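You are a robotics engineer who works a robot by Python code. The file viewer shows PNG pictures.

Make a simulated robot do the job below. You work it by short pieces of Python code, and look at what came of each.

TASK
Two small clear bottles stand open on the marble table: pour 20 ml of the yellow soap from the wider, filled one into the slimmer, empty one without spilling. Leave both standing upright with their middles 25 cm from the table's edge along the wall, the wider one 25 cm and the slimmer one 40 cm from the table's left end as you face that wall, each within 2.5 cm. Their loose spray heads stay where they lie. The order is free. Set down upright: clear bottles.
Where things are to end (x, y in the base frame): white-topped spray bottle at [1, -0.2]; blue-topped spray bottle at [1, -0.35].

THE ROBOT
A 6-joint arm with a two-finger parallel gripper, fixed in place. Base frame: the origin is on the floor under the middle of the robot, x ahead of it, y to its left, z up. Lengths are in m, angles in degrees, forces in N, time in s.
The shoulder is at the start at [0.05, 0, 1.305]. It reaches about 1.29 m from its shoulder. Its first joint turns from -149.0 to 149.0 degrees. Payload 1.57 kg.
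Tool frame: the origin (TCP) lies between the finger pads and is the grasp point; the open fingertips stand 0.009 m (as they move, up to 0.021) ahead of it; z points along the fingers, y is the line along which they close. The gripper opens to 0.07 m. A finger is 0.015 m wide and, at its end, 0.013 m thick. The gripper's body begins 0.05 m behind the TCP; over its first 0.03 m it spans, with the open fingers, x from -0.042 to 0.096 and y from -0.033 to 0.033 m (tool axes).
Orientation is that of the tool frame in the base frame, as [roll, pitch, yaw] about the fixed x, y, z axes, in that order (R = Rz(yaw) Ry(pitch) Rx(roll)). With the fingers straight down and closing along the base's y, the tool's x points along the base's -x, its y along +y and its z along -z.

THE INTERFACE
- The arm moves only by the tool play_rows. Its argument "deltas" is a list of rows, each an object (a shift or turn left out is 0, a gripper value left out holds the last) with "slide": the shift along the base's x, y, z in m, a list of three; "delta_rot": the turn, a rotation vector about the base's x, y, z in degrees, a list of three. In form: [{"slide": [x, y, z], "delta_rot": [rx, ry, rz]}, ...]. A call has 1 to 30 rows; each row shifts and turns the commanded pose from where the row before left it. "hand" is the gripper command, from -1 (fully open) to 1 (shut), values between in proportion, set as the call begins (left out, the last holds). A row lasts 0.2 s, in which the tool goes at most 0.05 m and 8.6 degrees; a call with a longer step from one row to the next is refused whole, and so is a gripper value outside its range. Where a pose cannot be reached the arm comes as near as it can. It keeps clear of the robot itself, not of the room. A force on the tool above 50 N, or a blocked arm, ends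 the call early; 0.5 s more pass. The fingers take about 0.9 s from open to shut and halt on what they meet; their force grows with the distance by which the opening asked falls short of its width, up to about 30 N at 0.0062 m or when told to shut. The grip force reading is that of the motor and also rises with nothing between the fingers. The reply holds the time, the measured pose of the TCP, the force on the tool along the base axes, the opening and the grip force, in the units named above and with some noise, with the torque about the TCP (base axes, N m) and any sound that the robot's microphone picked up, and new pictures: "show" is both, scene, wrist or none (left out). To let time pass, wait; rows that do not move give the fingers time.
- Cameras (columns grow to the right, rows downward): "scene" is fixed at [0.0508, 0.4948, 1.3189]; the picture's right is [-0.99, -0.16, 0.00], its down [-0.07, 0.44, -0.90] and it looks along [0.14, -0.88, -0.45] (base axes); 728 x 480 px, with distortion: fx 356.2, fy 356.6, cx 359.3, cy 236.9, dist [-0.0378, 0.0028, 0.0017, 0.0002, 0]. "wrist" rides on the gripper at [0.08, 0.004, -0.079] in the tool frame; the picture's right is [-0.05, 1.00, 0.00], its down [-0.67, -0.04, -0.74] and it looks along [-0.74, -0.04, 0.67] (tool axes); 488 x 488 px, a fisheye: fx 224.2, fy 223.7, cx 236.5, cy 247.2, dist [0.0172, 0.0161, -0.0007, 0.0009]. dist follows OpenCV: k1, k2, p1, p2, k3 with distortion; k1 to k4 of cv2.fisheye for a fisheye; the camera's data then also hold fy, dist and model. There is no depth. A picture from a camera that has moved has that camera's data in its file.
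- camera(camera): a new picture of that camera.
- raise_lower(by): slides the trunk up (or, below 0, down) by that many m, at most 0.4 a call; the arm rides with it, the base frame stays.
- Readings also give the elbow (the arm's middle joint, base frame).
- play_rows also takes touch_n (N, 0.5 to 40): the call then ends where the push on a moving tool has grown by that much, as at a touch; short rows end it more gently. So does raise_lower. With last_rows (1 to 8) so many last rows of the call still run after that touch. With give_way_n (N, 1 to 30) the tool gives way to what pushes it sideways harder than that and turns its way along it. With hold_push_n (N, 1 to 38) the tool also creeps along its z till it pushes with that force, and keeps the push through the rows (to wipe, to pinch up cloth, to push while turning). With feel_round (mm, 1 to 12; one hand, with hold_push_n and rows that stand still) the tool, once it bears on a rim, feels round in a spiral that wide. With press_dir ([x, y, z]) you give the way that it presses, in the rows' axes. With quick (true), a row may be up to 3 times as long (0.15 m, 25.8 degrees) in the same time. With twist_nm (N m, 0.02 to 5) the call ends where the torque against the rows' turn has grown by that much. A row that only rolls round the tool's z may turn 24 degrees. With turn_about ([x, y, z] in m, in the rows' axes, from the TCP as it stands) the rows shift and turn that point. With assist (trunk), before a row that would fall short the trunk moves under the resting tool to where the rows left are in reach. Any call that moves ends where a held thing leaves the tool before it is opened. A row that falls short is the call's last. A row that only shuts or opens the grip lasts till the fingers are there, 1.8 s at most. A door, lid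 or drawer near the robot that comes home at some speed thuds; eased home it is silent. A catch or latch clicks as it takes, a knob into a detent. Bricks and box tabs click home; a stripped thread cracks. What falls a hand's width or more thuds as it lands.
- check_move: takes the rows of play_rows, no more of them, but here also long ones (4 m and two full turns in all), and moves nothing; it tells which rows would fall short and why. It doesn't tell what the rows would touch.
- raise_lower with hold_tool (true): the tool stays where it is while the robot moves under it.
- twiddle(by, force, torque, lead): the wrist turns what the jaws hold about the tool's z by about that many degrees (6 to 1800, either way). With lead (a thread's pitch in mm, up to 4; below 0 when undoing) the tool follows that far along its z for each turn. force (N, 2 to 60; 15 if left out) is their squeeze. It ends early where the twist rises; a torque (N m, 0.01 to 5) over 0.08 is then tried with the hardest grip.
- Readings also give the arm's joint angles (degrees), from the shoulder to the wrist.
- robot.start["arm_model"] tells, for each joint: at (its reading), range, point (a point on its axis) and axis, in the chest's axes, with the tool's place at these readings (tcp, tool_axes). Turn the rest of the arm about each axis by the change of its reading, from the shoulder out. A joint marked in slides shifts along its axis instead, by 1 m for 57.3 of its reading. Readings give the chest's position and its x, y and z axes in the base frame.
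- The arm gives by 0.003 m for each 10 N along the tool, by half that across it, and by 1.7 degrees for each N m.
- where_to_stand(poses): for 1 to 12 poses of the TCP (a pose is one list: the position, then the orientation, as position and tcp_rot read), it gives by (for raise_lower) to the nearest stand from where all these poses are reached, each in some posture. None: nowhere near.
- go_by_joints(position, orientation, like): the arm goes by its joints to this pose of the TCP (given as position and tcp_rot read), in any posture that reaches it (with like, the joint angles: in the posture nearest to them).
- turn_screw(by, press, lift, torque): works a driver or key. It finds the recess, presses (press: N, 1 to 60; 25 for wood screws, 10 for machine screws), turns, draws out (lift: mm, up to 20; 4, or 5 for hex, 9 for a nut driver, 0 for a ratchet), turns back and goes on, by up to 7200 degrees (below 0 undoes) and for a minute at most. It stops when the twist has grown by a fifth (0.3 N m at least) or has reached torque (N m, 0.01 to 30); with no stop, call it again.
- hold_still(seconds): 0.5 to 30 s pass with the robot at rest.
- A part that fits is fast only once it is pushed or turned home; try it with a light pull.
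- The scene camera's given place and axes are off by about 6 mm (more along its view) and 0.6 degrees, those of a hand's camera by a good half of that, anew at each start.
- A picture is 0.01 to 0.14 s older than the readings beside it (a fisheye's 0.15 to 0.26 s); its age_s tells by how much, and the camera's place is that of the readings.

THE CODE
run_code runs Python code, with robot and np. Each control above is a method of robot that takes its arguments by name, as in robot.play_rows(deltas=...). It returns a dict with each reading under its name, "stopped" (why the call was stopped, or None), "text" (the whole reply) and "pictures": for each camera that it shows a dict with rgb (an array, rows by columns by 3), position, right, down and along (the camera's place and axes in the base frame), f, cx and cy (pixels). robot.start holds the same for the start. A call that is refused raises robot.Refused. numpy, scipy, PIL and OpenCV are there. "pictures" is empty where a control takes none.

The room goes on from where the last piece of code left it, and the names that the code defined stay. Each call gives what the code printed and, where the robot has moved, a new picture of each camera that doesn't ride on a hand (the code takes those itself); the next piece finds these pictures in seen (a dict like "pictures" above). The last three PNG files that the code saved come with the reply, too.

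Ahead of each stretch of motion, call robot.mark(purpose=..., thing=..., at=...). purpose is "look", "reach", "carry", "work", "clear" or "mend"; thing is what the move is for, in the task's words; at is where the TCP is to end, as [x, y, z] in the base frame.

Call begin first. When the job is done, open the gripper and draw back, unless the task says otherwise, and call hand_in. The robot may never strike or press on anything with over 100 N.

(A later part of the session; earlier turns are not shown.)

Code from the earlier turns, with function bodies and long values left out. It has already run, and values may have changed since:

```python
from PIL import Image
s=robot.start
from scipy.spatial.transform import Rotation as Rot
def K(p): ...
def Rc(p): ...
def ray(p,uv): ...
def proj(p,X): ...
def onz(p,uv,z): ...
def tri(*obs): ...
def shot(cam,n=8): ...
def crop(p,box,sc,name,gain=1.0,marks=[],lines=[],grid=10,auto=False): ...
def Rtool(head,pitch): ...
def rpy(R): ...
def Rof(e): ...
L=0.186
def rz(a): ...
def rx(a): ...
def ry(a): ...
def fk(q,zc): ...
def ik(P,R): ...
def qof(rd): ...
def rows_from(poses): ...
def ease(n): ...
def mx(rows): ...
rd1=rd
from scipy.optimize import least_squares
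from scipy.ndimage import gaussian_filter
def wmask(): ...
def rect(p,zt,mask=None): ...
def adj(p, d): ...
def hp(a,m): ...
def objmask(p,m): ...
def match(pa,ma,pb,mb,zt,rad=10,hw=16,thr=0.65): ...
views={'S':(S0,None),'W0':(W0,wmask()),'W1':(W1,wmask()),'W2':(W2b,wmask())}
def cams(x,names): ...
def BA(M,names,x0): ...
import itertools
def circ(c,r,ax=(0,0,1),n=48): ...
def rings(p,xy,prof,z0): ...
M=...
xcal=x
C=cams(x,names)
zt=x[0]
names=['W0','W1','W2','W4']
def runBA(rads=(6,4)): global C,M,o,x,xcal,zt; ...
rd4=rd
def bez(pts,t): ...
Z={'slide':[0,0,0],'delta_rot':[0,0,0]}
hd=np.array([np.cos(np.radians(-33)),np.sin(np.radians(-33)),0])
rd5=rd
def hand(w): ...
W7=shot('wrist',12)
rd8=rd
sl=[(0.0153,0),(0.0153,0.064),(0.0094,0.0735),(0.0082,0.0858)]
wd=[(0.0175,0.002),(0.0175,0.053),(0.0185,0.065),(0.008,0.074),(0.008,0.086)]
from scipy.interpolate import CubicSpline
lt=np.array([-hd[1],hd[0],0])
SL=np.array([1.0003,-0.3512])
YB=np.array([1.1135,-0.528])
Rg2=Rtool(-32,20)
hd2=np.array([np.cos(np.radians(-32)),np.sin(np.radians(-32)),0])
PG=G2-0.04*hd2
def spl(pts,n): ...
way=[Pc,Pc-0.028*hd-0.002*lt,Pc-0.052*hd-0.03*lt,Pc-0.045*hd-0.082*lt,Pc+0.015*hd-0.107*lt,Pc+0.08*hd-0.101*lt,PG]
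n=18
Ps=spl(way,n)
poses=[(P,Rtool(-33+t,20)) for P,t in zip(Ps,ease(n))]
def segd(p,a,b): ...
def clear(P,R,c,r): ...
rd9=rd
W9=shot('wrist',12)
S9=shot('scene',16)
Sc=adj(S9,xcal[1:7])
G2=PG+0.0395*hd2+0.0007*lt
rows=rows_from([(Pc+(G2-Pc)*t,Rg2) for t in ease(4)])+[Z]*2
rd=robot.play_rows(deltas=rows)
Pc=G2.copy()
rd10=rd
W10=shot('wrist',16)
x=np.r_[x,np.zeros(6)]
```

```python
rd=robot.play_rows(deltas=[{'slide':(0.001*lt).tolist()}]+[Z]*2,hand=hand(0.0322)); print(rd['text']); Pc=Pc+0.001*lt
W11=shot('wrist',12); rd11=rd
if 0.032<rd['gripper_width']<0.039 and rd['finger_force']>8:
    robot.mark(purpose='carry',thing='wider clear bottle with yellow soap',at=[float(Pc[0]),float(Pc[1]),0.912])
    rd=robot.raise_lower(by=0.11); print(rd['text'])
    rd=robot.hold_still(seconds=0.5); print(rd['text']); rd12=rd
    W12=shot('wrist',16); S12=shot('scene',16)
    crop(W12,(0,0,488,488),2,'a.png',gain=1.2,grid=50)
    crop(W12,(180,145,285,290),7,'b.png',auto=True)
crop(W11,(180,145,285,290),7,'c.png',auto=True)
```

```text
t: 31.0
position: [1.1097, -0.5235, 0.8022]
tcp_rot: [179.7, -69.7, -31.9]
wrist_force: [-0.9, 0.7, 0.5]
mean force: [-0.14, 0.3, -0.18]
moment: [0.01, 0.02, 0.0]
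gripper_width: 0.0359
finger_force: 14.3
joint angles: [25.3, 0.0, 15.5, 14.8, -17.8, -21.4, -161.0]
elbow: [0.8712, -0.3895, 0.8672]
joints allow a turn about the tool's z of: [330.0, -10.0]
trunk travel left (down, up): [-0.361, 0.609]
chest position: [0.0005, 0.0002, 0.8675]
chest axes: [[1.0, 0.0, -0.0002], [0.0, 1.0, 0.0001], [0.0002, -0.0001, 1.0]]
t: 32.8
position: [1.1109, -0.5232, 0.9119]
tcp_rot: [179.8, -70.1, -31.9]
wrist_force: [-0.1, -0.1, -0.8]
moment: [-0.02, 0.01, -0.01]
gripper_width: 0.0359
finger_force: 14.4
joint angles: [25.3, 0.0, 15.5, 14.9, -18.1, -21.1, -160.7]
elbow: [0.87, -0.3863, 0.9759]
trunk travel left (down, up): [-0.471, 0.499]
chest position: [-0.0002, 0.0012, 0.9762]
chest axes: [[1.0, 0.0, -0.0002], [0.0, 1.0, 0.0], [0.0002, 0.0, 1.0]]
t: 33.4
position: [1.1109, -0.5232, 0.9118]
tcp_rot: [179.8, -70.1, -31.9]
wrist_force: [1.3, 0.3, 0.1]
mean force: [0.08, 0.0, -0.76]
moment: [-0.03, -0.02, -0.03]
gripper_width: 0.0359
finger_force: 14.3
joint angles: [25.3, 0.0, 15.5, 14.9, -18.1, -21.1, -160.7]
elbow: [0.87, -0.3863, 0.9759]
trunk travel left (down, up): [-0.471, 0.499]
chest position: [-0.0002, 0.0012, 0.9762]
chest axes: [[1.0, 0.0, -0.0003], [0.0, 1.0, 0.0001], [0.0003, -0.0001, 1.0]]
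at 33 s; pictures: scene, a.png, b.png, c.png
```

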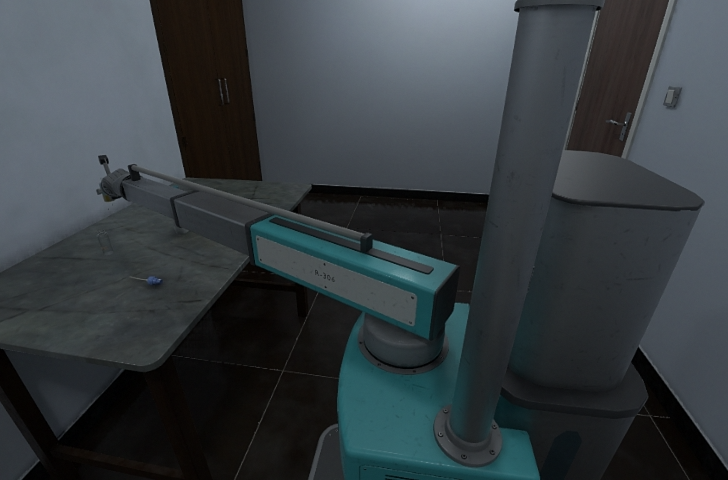

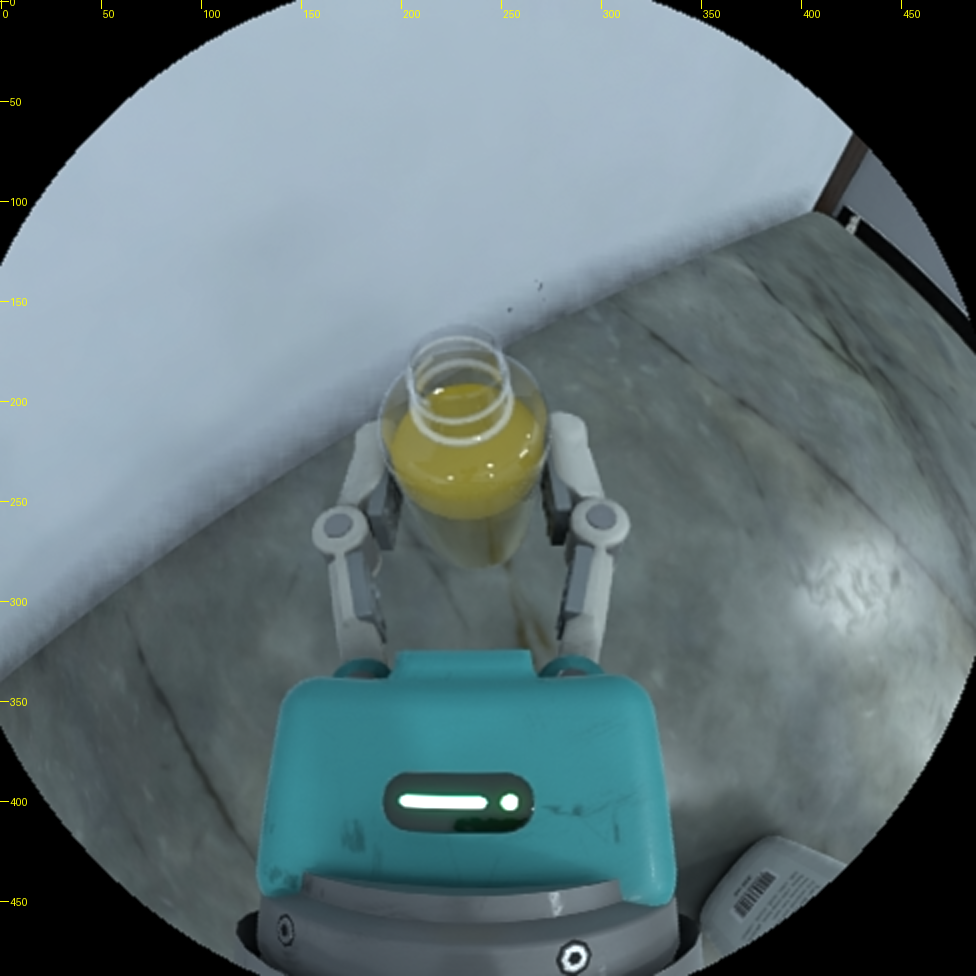

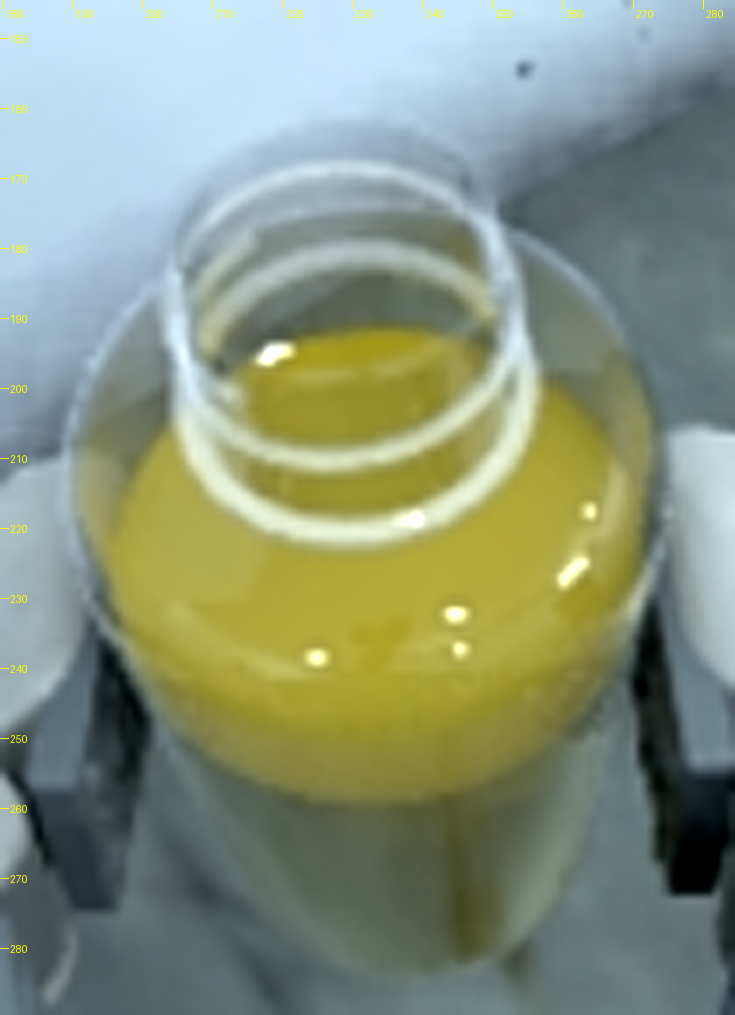

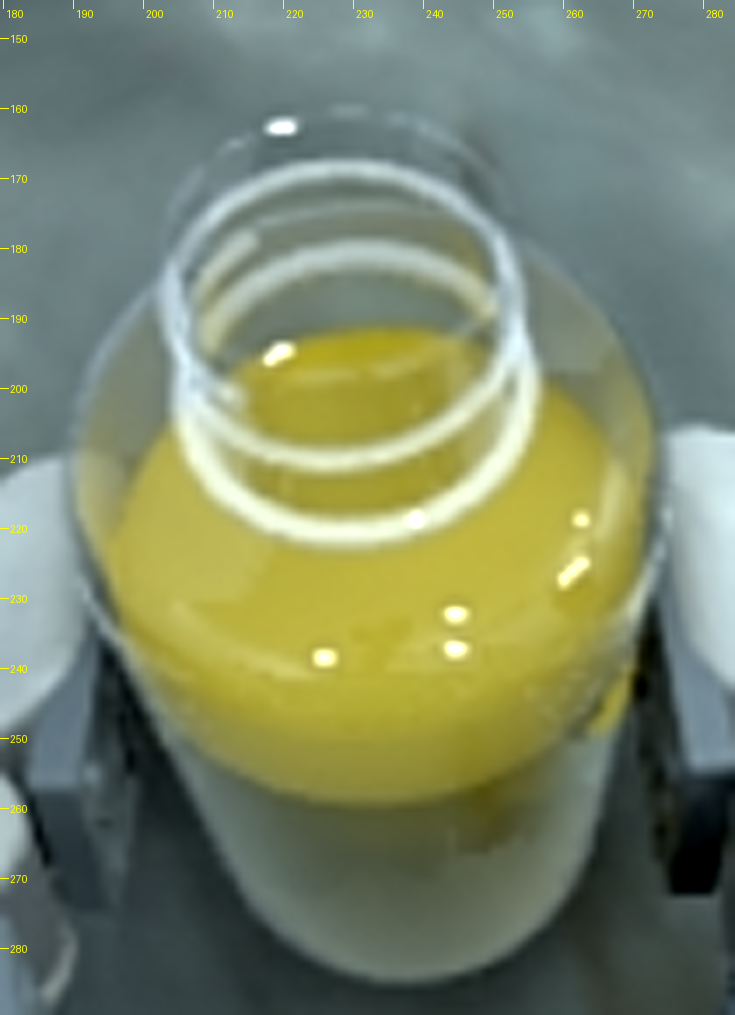

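```python
from scipy.ndimage import map_coordinates
from scipy.optimize import minimize,brentq
def ridge(p,s):
    g=np.array(p['rgb'])[...,2]*0.6+np.array(p['rgb'])[...,1]*0.4
    return np.clip(gaussian_filter(g,s)-gaussian_filter(g,s*2.5),-20,22)
def fitring(ps,c,r,ax=(0,0,1),free=(0,1,2,3),ss=(1.6,0.9)):
    v=np.r_[c,r].astype(float); free=list(free)
    for s_ in ss:
        Rd=[ridge(p,s_) for p in ps]
        def f(d):
            w=v.copy(); w[free]+=d*1e-3; X=circ(w[:3],w[3],ax,120)
            return -sum(map_coordinates(I,proj(p,X)[:,::-1].T,order=1).mean() for I,p in zip(Rd,ps))
        n=len(free); o=minimize(f,np.zeros(n),method='Nelder-Mead',options=dict(initial_simplex=np.vstack([np.zeros(n),0.4*np.eye(n)]),xatol=0.005,fatol=1e-4,maxiter=1500)); v[free]+=o.x*1e-3
    return v,-o.fun
cw,sc_=fitring([C['W9'],C['W10']],[1.1133,-0.5268,zt+0.072],0.0094); print('wide collar',cw.round(5),cw[2]-zt,sc_)
cs,sc_=fitring([C['W4'],C['W5']],[0.9315,-0.3338,zt+0.073],0.0094); print('slim collar',cs.round(5),cs[2]-zt,sc_)
cs8,sc_=fitring([C['W8']],[1.0,-0.3512,cs[2]],cs[3],free=(0,1)); print('slim placed',cs8.round(5),sc_)
def fitpts(obs,xy,z,r):
    def f(v): return np.concatenate([np.linalg.norm(onz(p,u,v[0])[:,:2]-xy,axis=1)-v[1] for p,u in obs])*1e3
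    o=least_squares(f,[z,r],x_scale=1e-3); return o.x,o.fun.round(2)
tw,e=fitpts([(C['W10'],[(214.4,164.2),(233.1,162.5),(240.9,167.4),(200.9,175.2),(222.4,199.6),(236.6,197.1),(243.8,192.4)]),(C['W9'],[(206.6,112.4),(239.5,107.4),(234.5,104.5),(242.4,112.4)])],cw[:2],0.847,0.008); print('wide top',tw,tw[0]-zt,e)
ts,e=fitpts([(C['W5'],[(225.9,164.2),(246.8,168.4),(206.8,174.0),(250.4,173.6),(224.0,201.0),(236.8,199.7),(246.8,194.2),(214,198.1)])],cs[:2],0.847,0.008); print('slim top',ts,ts[0]-zt,e)
f7=lambda pts,x0,y0:[(x0+a/7-.5,y0+b/7-.5) for a,b in pts]
lw,e=fitpts([(C['W10'],f7([(370,332),(340,811),(110,500),(560,415),(200,765),(500,760)],180,145)),(C['W9'],f7([(330,688),(370,362),(150,450),(200,660),(480,645)],180,90))],cw[:2],0.813,0.0175); print('level',lw,lw[0]-zt,e)
wd=[(lw[1],lw[0]-zt),(cw[3],cw[2]-zt),(tw[1],tw[0]-zt),(0.0185,0.002),(0.0185,0.063)]
sl=[(0.0152,0.002),(0.0152,0.065),(cs[3],cs[2]-zt),(ts[1],ts[0]-zt)]
crop(C['W10'],(180,145,285,290),7,'a.png',auto=True,lines=rings(C['W10'],cw,wd,zt))
crop(C['W9'],(180,90,290,235),7,'b.png',auto=True,lines=rings(C['W9'],cw,wd,zt))
crop(C['W8'],(180,150,290,290),7,'c.png',auto=True,lines=rings(C['W8'],cs8,sl,zt))
for n_,r_ in [('W0',s),('W1',rd1),('W4',rd4),('W5',rd5),('W8',rd8),('W9',rd9),('W10',rd10)]:
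    R=Rof(r_['tcp_rot']); p=views[n_][0]
    print(n_,((p['position']-r_['position'])@R).round(4),((C[n_]['position']-r_['position'])@R).round(4),Rot.from_matrix(R.T@Rc(p)).as_rotvec(degrees=True).round(2),Rot.from_matrix(R.T@Rc(C[n_])).as_rotvec(degrees=True).round(2))
```

```text
wide collar [ 1.11298 -0.52699  0.83407  0.00951] 0.07274689718925853 29.592347769429438
slim collar [ 0.93074 -0.33401  0.83376  0.00956] 0.07243806396600327 24.131284556284054
slim placed [ 1.0005  -0.35162  0.83376  0.00956] 14.830649986044216
wide top [0.84726052 0.00858623] 0.08594134890218186 [-0.46 -0.06 -0.46 -0.34 -0.22  0.31  0.5  -0.16  0.26  0.82 -0.2 ]
slim top [0.84663834 0.00849884] 0.0853191733944284 [-0.26  0.22  0.19 -0.08 -0.08  0.02  0.11 -0.11]
level [0.81481342 0.01796611] 0.05349425011575404 [-0.03  0.29 -0.24 -0.45 -0.05 -0.3   0.12 -0.13  0.75  0.46 -0.4 ]
W0 [ 0.0826  0.0042 -0.0804] [ 0.0845  0.0062 -0.078 ] [-36.72 -38.81  87.08] [-36.83 -39.04  86.96]
W1 [ 0.0807  0.0047 -0.079 ] [ 0.0826  0.0075 -0.0797] [-36.69 -39.02  86.81] [-36.61 -39.03  86.92]
W4 [ 0.0804  0.0058 -0.082 ] [ 0.0832  0.0075 -0.0794] [-36.74 -38.96  86.87] [-36.71 -38.96  86.94]
W5 [ 0.0815  0.0048 -0.0802] [ 0.083   0.0071 -0.0791] [-36.82 -38.88  87.04] [-36.8  -38.91  87.01]
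W8 [ 0.0814  0.0056 -0.0819] [ 0.0846  0.0068 -0.0789] [-36.79 -39.02  86.95] [-36.69 -39.01  86.97]
W9 [ 0.0809  0.005  -0.0803] [ 0.0838  0.0079 -0.0788] [-36.87 -39.    87.04] [-36.55 -38.9   87.03]
W10 [ 0.0795  0.0043 -0.0812] [ 0.0827  0.0061 -0.0795] [-36.72 -39.    86.96] [-36.59 -38.94  86.98]
at 33 s; pictures: a.png, b.png, c.png
```

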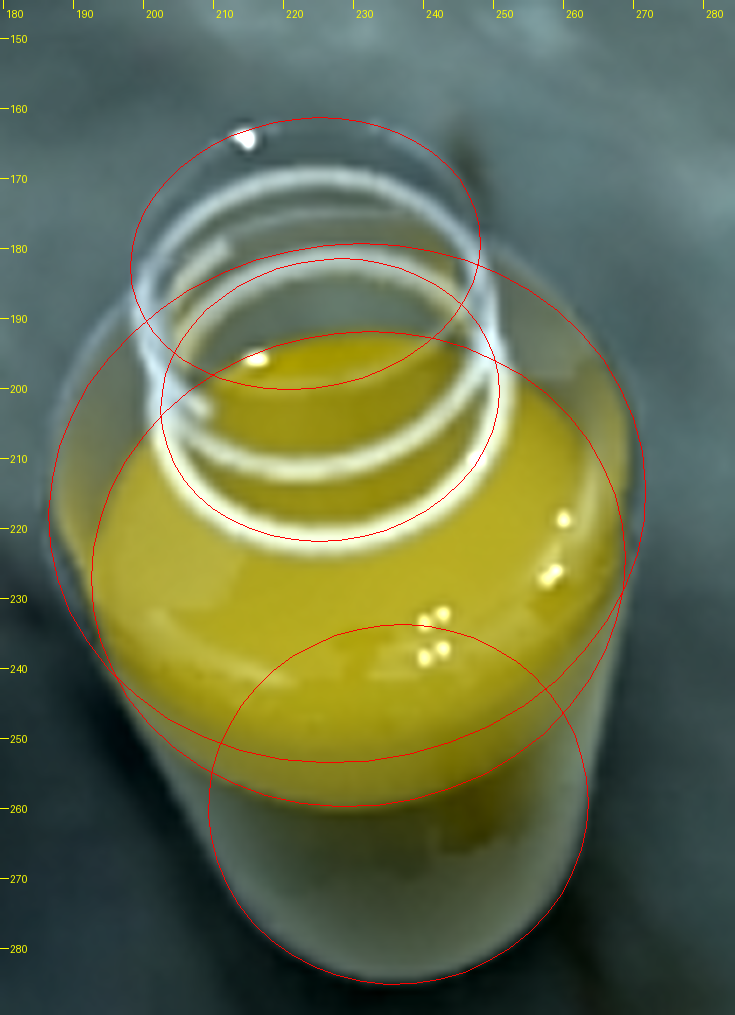

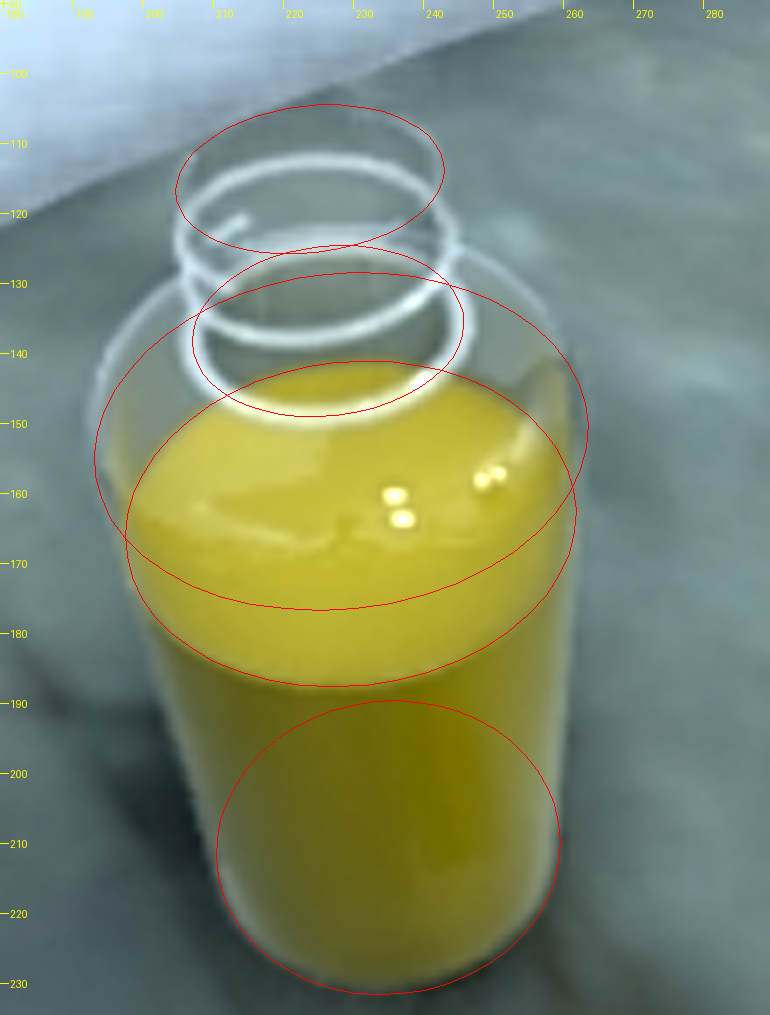

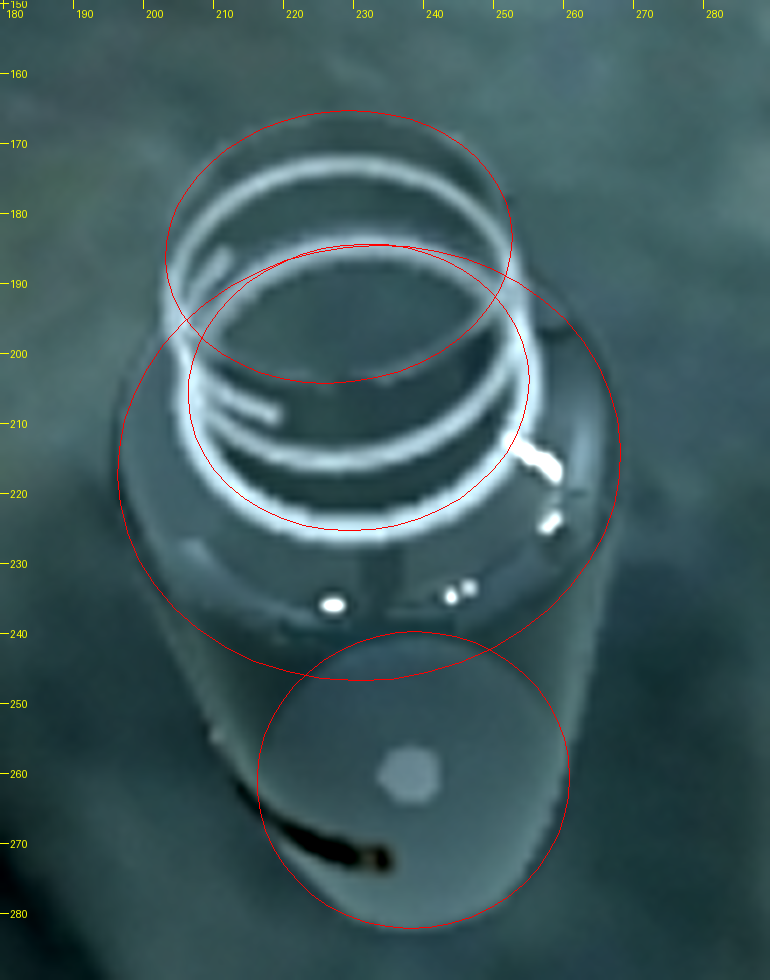

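```python
Rtc=Rot.from_rotvec([-36.68,-38.97,86.97],degrees=True).as_matrix(); ptc=np.array([0.0835,0.007,-0.079])
def camat(p,P,R):
    q=dict(p); q['position']=np.array(P)+R@ptc; q['right'],q['down'],q['along']=(R@Rtc).T; return q
al=np.radians(20.3); a_t=np.array([np.cos(al),0,-np.sin(al)])
Tc=camat(W12,np.zeros(3),np.eye(3))
ct,sc_=fitring([Tc],0.032*a_t+np.array([0.001,0,0.003]),0.0095,ax=a_t,free=(0,1,2)); print('collar in tool',ct.round(4),sc_, ct[:3]@a_t)
p11=dict(C['W10']); p11['rgb']=W12['rgb']
c2,sc_=fitring([p11],cw[:3]+np.array([-0.0005,-0.0013,0]),0.0095,free=(0,1)); ct2=ptc+Rtc@((c2[:3]-p11['position'])@Rc(p11)); print(ct2.round(4),sc_, ct2@a_t, (Rtc@(np.array([0,0,1.])@Rc(p11))).round(4))
c3,sc_=fitring([camat(W7,np.zeros(3),np.eye(3))],0.032*a_t+np.array([0.001,0,0.002]),0.0095,ax=a_t,free=(0,1,2)); print('slim collar in tool',c3.round(4))
# volume model
def rin(h): 
    return np.where(h<0.062,0.0177,np.where(h<0.0715,0.007+0.0107*np.sqrt(np.clip(1-((h-0.062)/0.0095)**2,0,1)),0.007))
hh=np.arange(0.0015,0.0856,0.0002)
def vol(th,head=0):
    t=np.radians(th); lip=0.0856*np.cos(t)-0.007*np.sin(t)+head; r=rin(hh)
    d=np.clip((lip-hh*np.cos(t))/np.sin(t)/r,-1,1)
    return (r*r*(np.pi-np.arccos(d)+d*np.sqrt(1-d*d))).sum()*0.0002*1e6
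V0=np.pi*0.0177**2*0.052*1e6; print(V0)
for th in range(58,92,2): print(th,round(V0-vol(th),1),round(V0-vol(th,0.002),1),round(V0-vol(th,0.004),1))
```

```text
collar in tool [ 0.0319  0.0016 -0.0075  0.0095] 14.355604700388922 0.032536723952626224
[ 0.0319  0.0016 -0.0074] 14.470431551654183 0.03244944932353814 [ 0.9377 -0.0015 -0.3474]
slim collar in tool [ 0.0308  0.0016 -0.0088  0.0095]
51.17993724704361
58 -12.7 -14.4 -15.9
60 -11.8 -13.7 -15.3
62 -10.7 -12.8 -14.7
64 -9.5 -11.8 -13.9
66 -8.0 -10.7 -13.0
68 -6.3 -9.3 -11.8
70 -4.3 -7.6 -10.5
72 -1.7 -5.5 -8.8
74 1.4 -2.9 -6.7
76 5.2 0.4 -4.0
78 9.2 4.3 -0.5
80 13.4 8.3 3.3
82 17.7 12.6 7.4
84 22.0 16.8 11.7
86 26.2 21.1 15.9
88 30.3 25.4 20.2
90 34.3 29.6 24.5
at 33 s; pictures: none, as the robot has not moved
```

```python
ptc=np.array([0.0835,0.0060,-0.079]); a_t=np.array([0.9377,0,-0.3474]); a_t/=np.linalg.norm(a_t)
col_t=np.array([0.0319,0.0006,-0.00745]); m_t=col_t+0.013*a_t
SM=np.array([1.0005,-0.3512,0.8467]); ZC=0.9755; RL=0.007
def axes(th,be):
    t,b=np.radians([th,be]); u=np.array([np.cos(b),np.sin(b),0]); e=np.array([0,0,1.])
    return u*np.sin(t)+e*np.cos(t),u*np.cos(t)-e*np.sin(t),u
n_t=np.cross(a_t,[0,1,0]); Bt=np.stack([a_t,[0,1,0],n_t],1)
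def ppose(th,lip,be=-125,zc=None):
    zc=ZC if zc is None else zc
    a,d,u=axes(th,be); f=np.cross(a,d)
    def mk(sg):
        yv=d*np.cos(sg)-f*np.sin(sg); R=np.stack([a,yv,np.cross(a,yv)],1)@Bt.T
        return np.array(lip)-RL*d-R@m_t,R
    sg=brentq(lambda sg:(lambda P,R:P[2]-L*R[2,2]-zc)(*mk(sg)),-0.6,1.45)
    return mk(sg)
def lipof(P,R):
    a=R@a_t; d=np.array([0,0,-1.])+a*a[2]; d/=np.linalg.norm(d)
    return np.array(P)+R@m_t+RL*d,np.degrees(np.arccos(a[2])),np.degrees(np.arctan2(a[1],a[0]))
U=axes(0,-125)[2]; Vv=np.array([-U[1],U[0],0])
prof=[(0.0185,h) for h in np.arange(0,0.064,0.004)]+[(0.0185,0.064),(0.0168,0.068),(0.013,0.071),(0.0102,0.073),(0.0097,0.077),(0.0097,0.082),(0.0086,0.0857)]
Bp=np.vstack([circ(m_t+(h-0.0857)*a_t,r,a_t,36) for r,h in prof])
box=lambda xs,ys,zs:np.array(list(itertools.product(np.linspace(*xs,7),np.linspace(*ys,7),np.linspace(*zs,7))))
Hp=np.vstack([box((-.0085,.0085),(s_*0.018,s_*0.033),(-0.015,0.02)) for s_ in(1,-1)]+[box((-.009,.009),(s_*0.018,s_*0.041),(-0.055,-0.008)) for s_ in(1,-1)]+[box((-.042,.04),(-.035,.035),(-0.12,-0.05)),box((.06,.11),(-.02,.025),(-0.11,-0.062))])
def dslim(X):
    r=np.linalg.norm(X[:,:2]-SM[:2],axis=1); z=X[:,2]-SM[2]
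    return np.minimum.reduce([np.hypot((r-a).clip(0),(z-b).clip(0)) for a,b in [(0.0086,0),(0.0101,-0.003),(0.0153,-0.016)]]).min()
def clr(P,R): return round(dslim(Bp@R.T+P),4),round(dslim(Hp@R.T+P),4)
for th,dz,du in [(58,0.022,-0.008),(66,0.012,-0.004),(70,0.009,-0.003),(74,0.008,-0.003),(80,0.007,-0.003),(88,0.006,-0.003)]:
    P,R=ppose(th,SM+[0,0,dz]+du*U); print(th,P.round(4),ik(P,R)[0].round(2),clr(P,R))
P0=np.array([1.1106,-0.5237,ZC-L*np.sin(np.radians(20))]); qa=ik(P0,Rg2)[0]
Pp,Rp=ppose(58,SM+[0,0,0.022]-0.008*U); qb=ik(Pp,Rp)[0]
n=22; poses=[]
for t in ease(n):
    w=np.array([1-(1-t)**1.7,t,t**1.8,t**2.4,t**1.5]); poses.append(fk(qa+(qb-qa)*w,ZC))
for P,R in poses: l=lipof(P,R+1e-9); print(P.round(3),round(l[1],1),clr(P,R))
rows=rows_from(poses)+[Z]*2; print(mx(rows),robot.check_move(deltas=rows)['text'])
```

```text
58 [ 1.0278 -0.307   0.853 ] [ 14.7    0.89 -21.76 -45.16 -85.75] (np.float64(0.0102), np.float64(0.0152))
66 [ 1.0267 -0.3089  0.8494] [ 15.82   0.89 -13.76 -44.28 -85.5 ] (np.float64(0.0061), np.float64(0.0181))
70 [ 1.0264 -0.3093  0.8496] [ 16.38   0.89  -9.63 -43.36 -85.78] (np.float64(0.0039), np.float64(0.0202))
74 [ 1.0266 -0.309   0.8518] [ 16.9    0.89  -5.47 -41.91 -86.32] (np.float64(0.0036), np.float64(0.023))
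80 [ 1.0266 -0.309   0.8557] [ 17.68   0.88   1.07 -40.11 -87.4 ] (np.float64(0.0037), np.float64(0.026))
88 [ 1.0263 -0.3096  0.8612] [ 18.77   0.88  10.36 -38.66 -89.21] (np.float64(0.0032), np.float64(0.0292))
[ 1.111 -0.524  0.912] 0.3 (np.float64(0.1797), np.float64(0.0965))
[ 1.112 -0.514  0.912] 0.4 (np.float64(0.1727), np.float64(0.0907))
[ 1.113 -0.503  0.912] 1.0 (np.float64(0.1645), np.float64(0.0847))
[ 1.115 -0.49   0.912] 1.9 (np.float64(0.1554), np.float64(0.0791))
[ 1.116 -0.476  0.911] 3.2 (np.float64(0.1456), np.float64(0.0748))
[ 1.117 -0.461  0.911] 4.9 (np.float64(0.1357), np.float64(0.0723))
[ 1.117 -0.445  0.91 ] 7.1 (np.float64(0.1257), np.float64(0.0685))
[ 1.116 -0.429  0.909] 9.6 (np.float64(0.1161), np.float64(0.0636))
[ 1.115 -0.414  0.907] 12.5 (np.float64(0.1071), np.float64(0.0565))
[ 1.113 -0.398  0.905] 15.8 (np.float64(0.099), np.float64(0.0475))
[ 1.11  -0.383  0.903] 19.4 (np.float64(0.0919), np.float64(0.0405))
[ 1.106 -0.37   0.899] 23.2 (np.float64(0.0859), np.float64(0.0366))
[ 1.101 -0.357  0.896] 27.2 (np.float64(0.0811), np.float64(0.0363))
[ 1.095 -0.346  0.892] 31.2 (np.float64(0.0772), np.float64(0.0397))
[ 1.089 -0.337  0.887] 35.3 (np.float64(0.0727), np.float64(0.04))
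[ 1.081 -0.329  0.882] 39.2 (np.float64(0.0658), np.float64(0.0361))
[ 1.073 -0.322  0.877] 42.9 (np.float64(0.0575), np.float64(0.0321))
[ 1.065 -0.317  0.873] 46.4 (np.float64(0.0482), np.float64(0.0261))
[ 1.057 -0.313  0.868] 49.5 (np.float64(0.0385), np.float64(0.0219))
[ 1.049 -0.31   0.863] 52.2 (np.float64(0.0296), np.float64(0.021))
[ 1.041 -0.308  0.859] 54.5 (np.float64(0.0221), np.float64(0.0196))
[ 1.034 -0.307  0.856] 56.5 (np.float64(0.0155), np.float64(0.0172))
[ 1.028 -0.307  0.853] 58.0 (np.float64(0.0102), np.float64(0.0152))
(np.float64(0.01599311076649889), np.float64(4.970514756121748)) every row is in reach
at 33 s; pictures: scene
```

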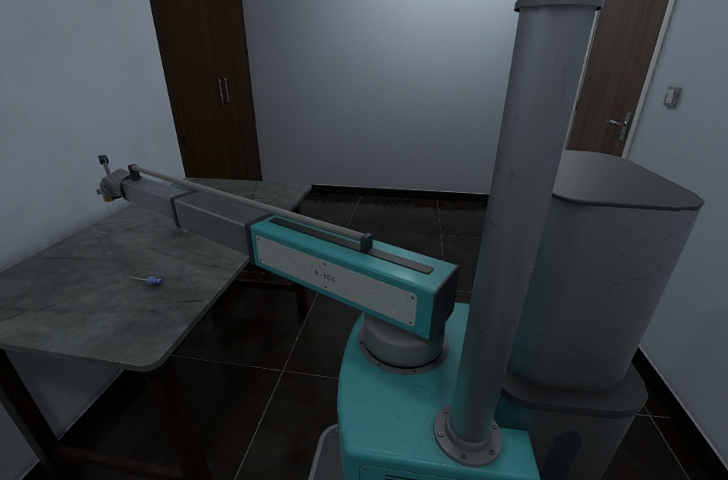

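```python
Pp,Rp=ppose(58,SM+[0,0,0.026]-0.012*U); qb=ik(Pp,Rp)[0]
poses=[fk(qa+(qb-qa)*np.array([1-(1-t)**1.7,t,t**1.8,t**2.4,t**1.5]),ZC) for t in ease(20)]
print(min(min(clr(*p)) for p in poses))
rows=rows_from(poses)+[Z]*2
dif=np.abs(S12['rgb'][236:258,95:116]/S12['rgb'][236:258,95:116].mean()-S9['rgb'][236:258,95:116]/S9['rgb'][236:258,95:116].mean()); print('slim unchanged?',dif.max())
if dif.max()<0.15:
    robot.mark(purpose='carry',thing='wider clear bottle with yellow soap',at=Pp.tolist())
    rd=robot.play_rows(deltas=rows); print(rd['text']); rd13=rd
    Pc,Rcm=Pp,Rp
    print('cmd',Pp.round(4),rpy(Rp).round(2),lipof(Pp,Rp)); print(lipof(rd['position'],Rof(rd['tcp_rot'])))
    W13=shot('wrist',16); S13=shot('scene',16)
    p=camat(W13,rd['position'],Rof(rd['tcp_rot']))
    crop(p,(0,0,488,488),2,'a.png',gain=1.2,grid=50,lines=rings(p,SM,sl,zt))
    crop(p,(180,140,380,320),5,'b.png',auto=True)
    crop(S13,(60,180,160,270),10,'c.png',auto=True)
```

```text
0.0156
slim unchanged? 0.17281308940891704
at 33 s; pictures: none, as the robot has not moved
```

```python
ims=[]
for p in [S9,S12,shot('scene',8)]:
    p=adj(p,xcal[1:7]); crop(p,(85,215,125,265),12,'a.png',gain=2.2,lines=rings(p,SM,sl[:1]+sl[-1:],zt)); ims.append(np.array(Image.open('a.png')))
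Image.fromarray(np.hstack(ims)).save('a.png')
```

```text
at 33 s; pictures: a.png
```

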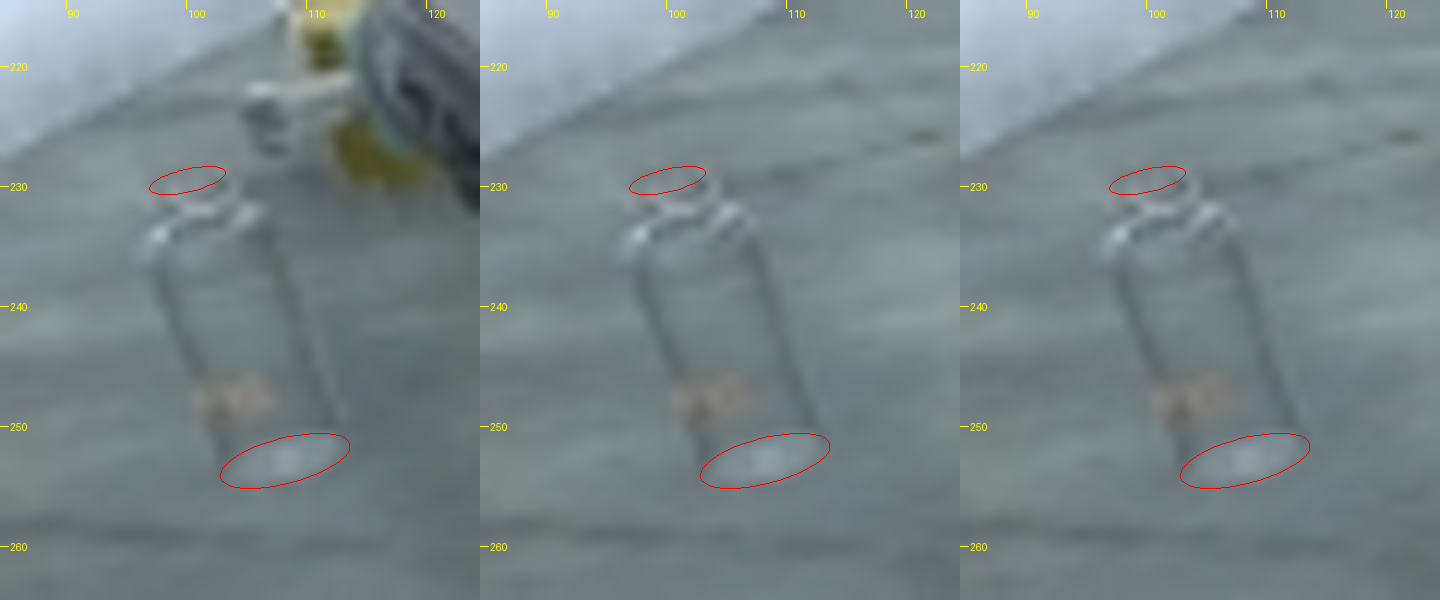

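```python
robot.mark(purpose='carry',thing='wider clear bottle with yellow soap',at=Pp.tolist())
rd=robot.play_rows(deltas=rows); print(rd['text']); rd13=rd
Pc,Rcm=Pp,Rp
print('cmd',Pp.round(4),rpy(Rp).round(2),lipof(Pp,Rp)); print(lipof(rd['position'],Rof(rd['tcp_rot'])))
W13=shot('wrist',16); S13=shot('scene',16)
p=camat(W13,rd['position'],Rof(rd['tcp_rot']))
crop(p,(0,0,488,488),2,'a.png',gain=1.2,grid=50,lines=rings(p,SM,sl,zt))
crop(p,(180,140,420,320),5,'b.png',auto=True)
crop(S13,(60,180,160,270),10,'c.png',auto=True)
```

```text
t: 37.8
position: [1.0294, -0.3048, 0.8572]
tcp_rot: [-132.7, -19.1, -107.2]
wrist_force: [1.0, 0.0, 0.0]
mean force: [-0.26, -0.17, -0.92]
moment: [0.0, 0.02, 0.04]
gripper_width: 0.0359
finger_force: 14.5
joint angles: [14.7, 0.0, 12.0, 11.5, -21.6, -43.6, -86.5]
elbow: [0.8136, -0.1991, 0.9785]
joints allow a turn about the tool's z of: [250.0, -80.0]
trunk travel left (down, up): [-0.471, 0.499]
chest position: [0.0012, 0.0006, 0.9774]
chest axes: [[1.0, 0.0, -0.0003], [0.0, 1.0, 0.0001], [0.0003, -0.0001, 1.0]]
cmd [ 1.03   -0.3038  0.8569] [-132.46  -19.2  -107.41] (array([ 1.00738292, -0.34137018,  0.8727    ]), np.float64(58.00000000000001), np.float64(-125.00000000000001))
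(array([ 1.00692215, -0.34252671,  0.87294043]), np.float64(58.03077238029761), np.float64(-124.71521788476404))
at 38 s; pictures: scene, a.png, b.png, c.png
```

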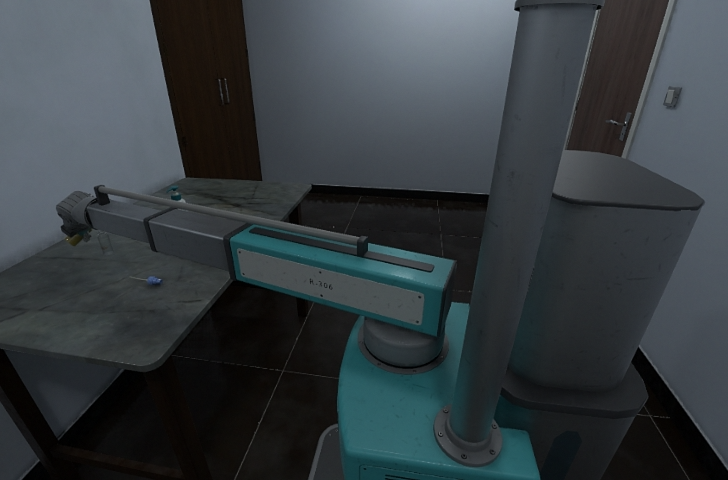

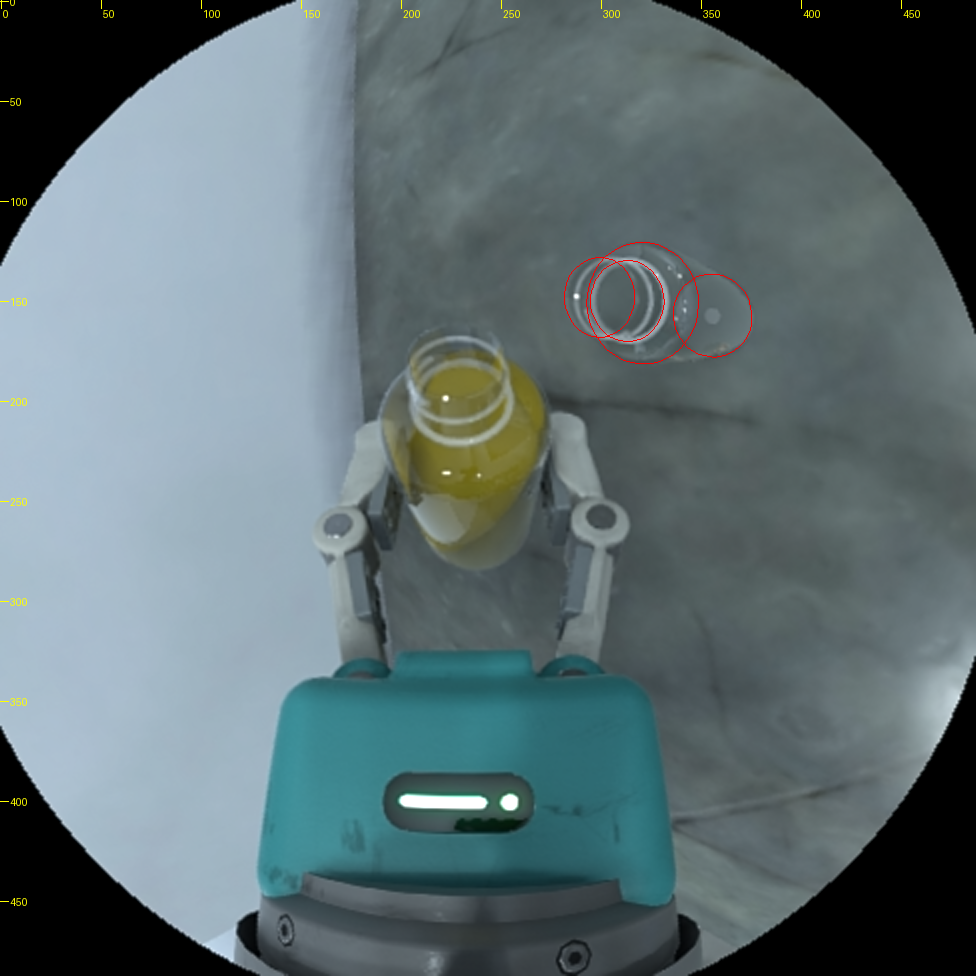

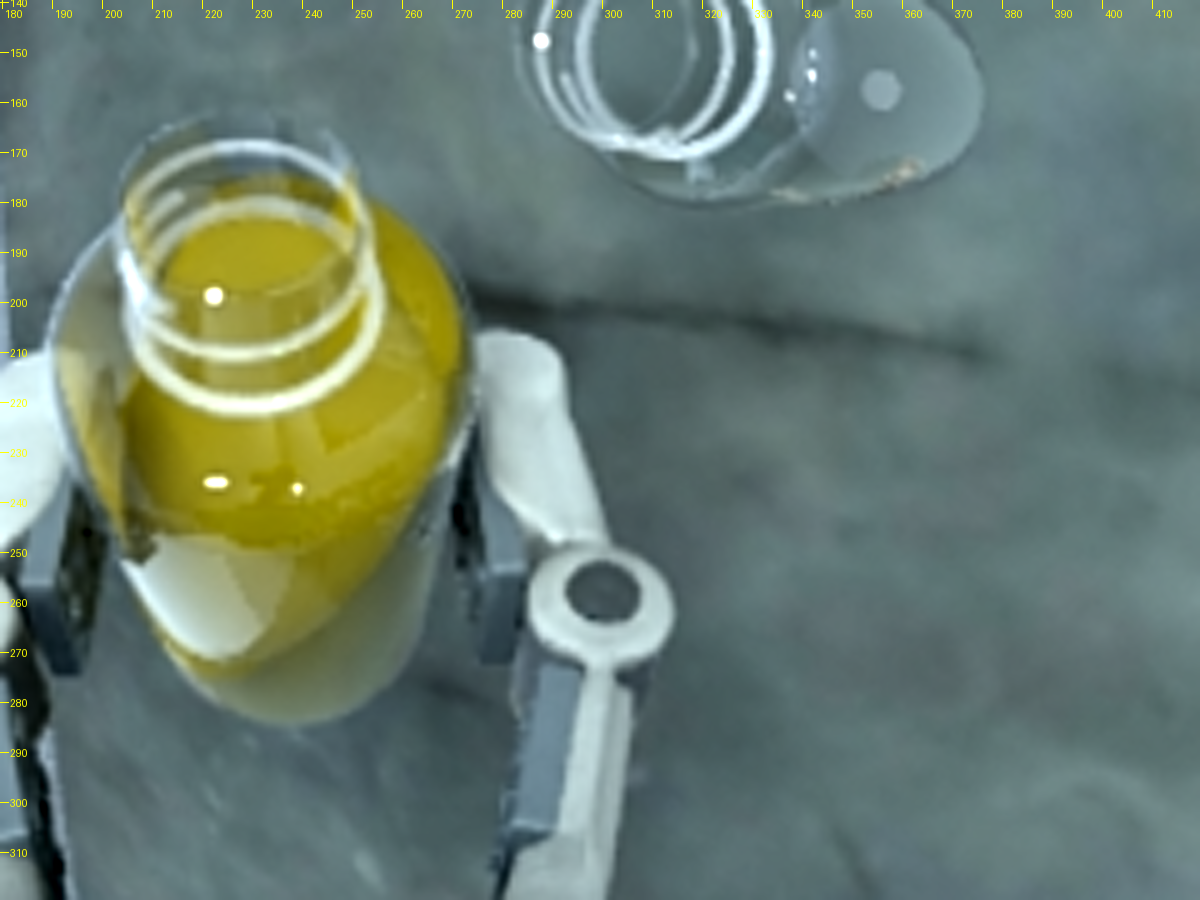

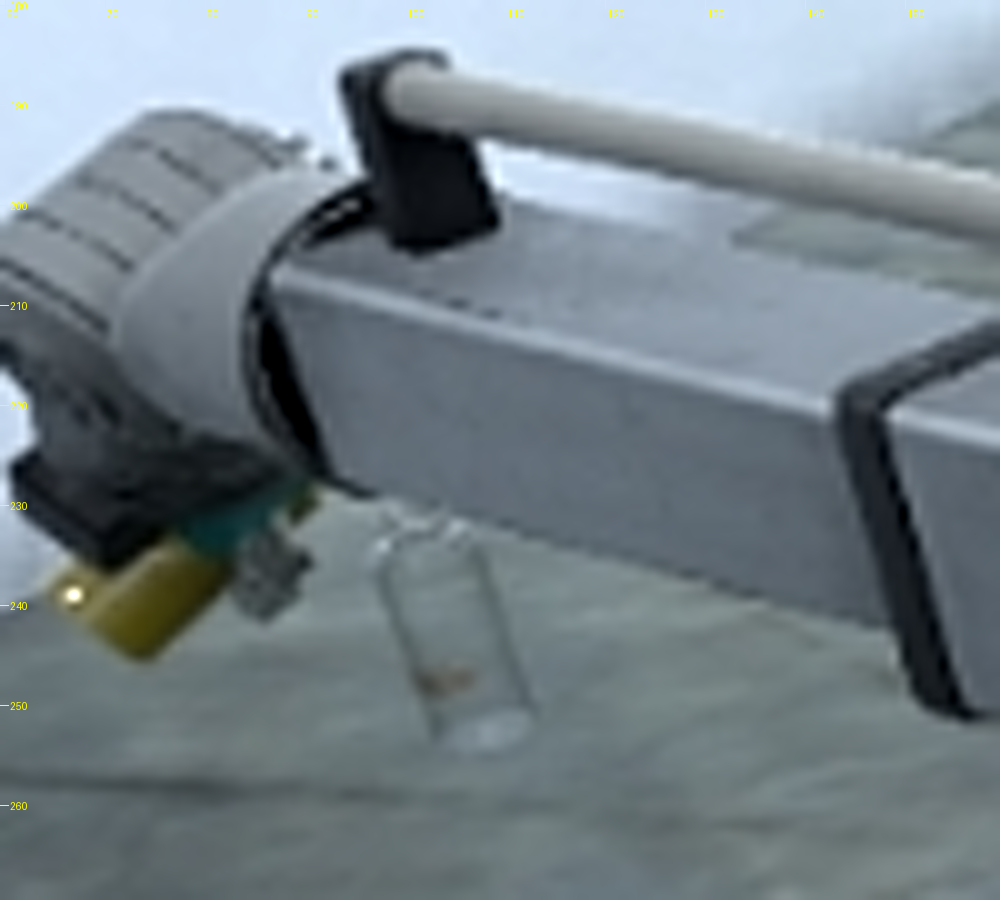

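```python
def rel(W,rd,verbose=True):
    P=np.array(rd['position']);R=Rof(rd['tcp_rot']); p=camat(W,P,R)
    c,s1=fitring([p],[SM[0],SM[1],cs[2]],0.00955,free=(0,1))
    c3,s3=fitring([p],c[:3],0.00955,free=(0,1,2),ss=(0.9,))
    w,s2=fitring([camat(W,np.zeros(3),np.eye(3))],col_t,0.0095,ax=a_t,free=(0,1,2),ss=(0.9,))
    l,th,be=lipof(P,R); f=lambda c:(np.array([U,Vv,[0,0,1]])@(l-c[:3]-[0,0,0.0129])*1e3).round(1)
    if verbose: print('tilt',round(th,2),'lip-mouth (u,v,z mm)',f(c),f(c3),'by readings',f(np.r_[SM[:2],cs[2]]),'scores',round(s1,1),round(s3,1),'slip',((w[:3]-col_t)*1e3).round(1))
    return p,c,f(c)
p,c,e=rel(W13,rd13)
def seg(A,B,n,eas=True):
    A=np.array(A,float);B=np.array(B,float); ts=ease(n) if eas else np.linspace(0,1,n+1)
    return [ppose(v[0],SM+1e-3*(v[1]*U+v[2]*Vv+np.array([0,0,v[3]]))) for v in [A+(B-A)*t for t in ts]]
cur=np.array([58,-12,0,26.]); err=e-cur[1:]; print(err)
if np.abs(err).max()<2.5:
    nxt=np.r_[68,np.array([-3.5,0,11])-err]
    poses=seg(cur,nxt,8); rows=rows_from(poses)+[Z]*2; print([clr(*q)[0] for q in poses],robot.check_move(deltas=rows)['text'])
    robot.mark(purpose='work',thing='pour yellow soap from the wider bottle into the slimmer one',at=poses[-1][0].tolist())
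    rd=robot.play_rows(deltas=rows); print(rd['text']); rd14=rd; cur=nxt
    W14=shot('wrist',16); S14=shot('scene',16)
    p,c,e=rel(W14,rd); l=lipof(rd['position'],Rof(rd['tcp_rot']))[0]
    crop(p,(180,110,390,290),5,'a.png',auto=True,lines=rings(p,c,sl[-1:],zt)+[proj(p,[l,np.r_[l[:2],SM[2]]])])
    crop(S14,(60,180,160,270),10,'c.png',auto=True)
```

```text
tilt 58.03 lip-mouth (u,v,z mm) [-11.1   0.7  26.3] [-10.9   0.3  27.2] by readings [-10.8   0.3  26.3] scores 15.3 15.5 slip [ 0.1 -0.  -0.2]
[0.9 0.7 0.3]
[np.float64(0.0156), np.float64(0.0147), np.float64(0.0135), np.float64(0.0122), np.float64(0.0105), np.float64(0.0091), np.float64(0.0081), np.float64(0.007), np.float64(0.0058)] every row is in reach
t: 39.9
position: [1.0266, -0.3066, 0.8498]
tcp_rot: [-133.4, -8.5, -108.8]
wrist_force: [0.1, 0.0, -0.5]
mean force: [0.21, -0.01, -0.46]
moment: [0.02, 0.0, -0.01]
gripper_width: 0.0359
finger_force: 14.5
joint angles: [16.1, 0.0, 12.0, 11.5, -11.4, -43.7, -86.0]
elbow: [0.8086, -0.2215, 0.9759]
joints allow a turn about the tool's z of: [250.0, -80.0]
trunk travel left (down, up): [-0.471, 0.499]
chest position: [0.0011, 0.0007, 0.9774]
chest axes: [[1.0, 0.0, -0.0003], [0.0, 1.0, 0.0], [0.0003, 0.0, 1.0]]
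tilt 68.0 lip-mouth (u,v,z mm) [-5.6  0.3 10.9] [-5.3  0.  11.5] by readings [-5.6 -1.1 10.9] scores 14.8 15.0 slip [ 0.4  0.1 -0.6]
at 51 s; pictures: scene, a.png, c.png
```

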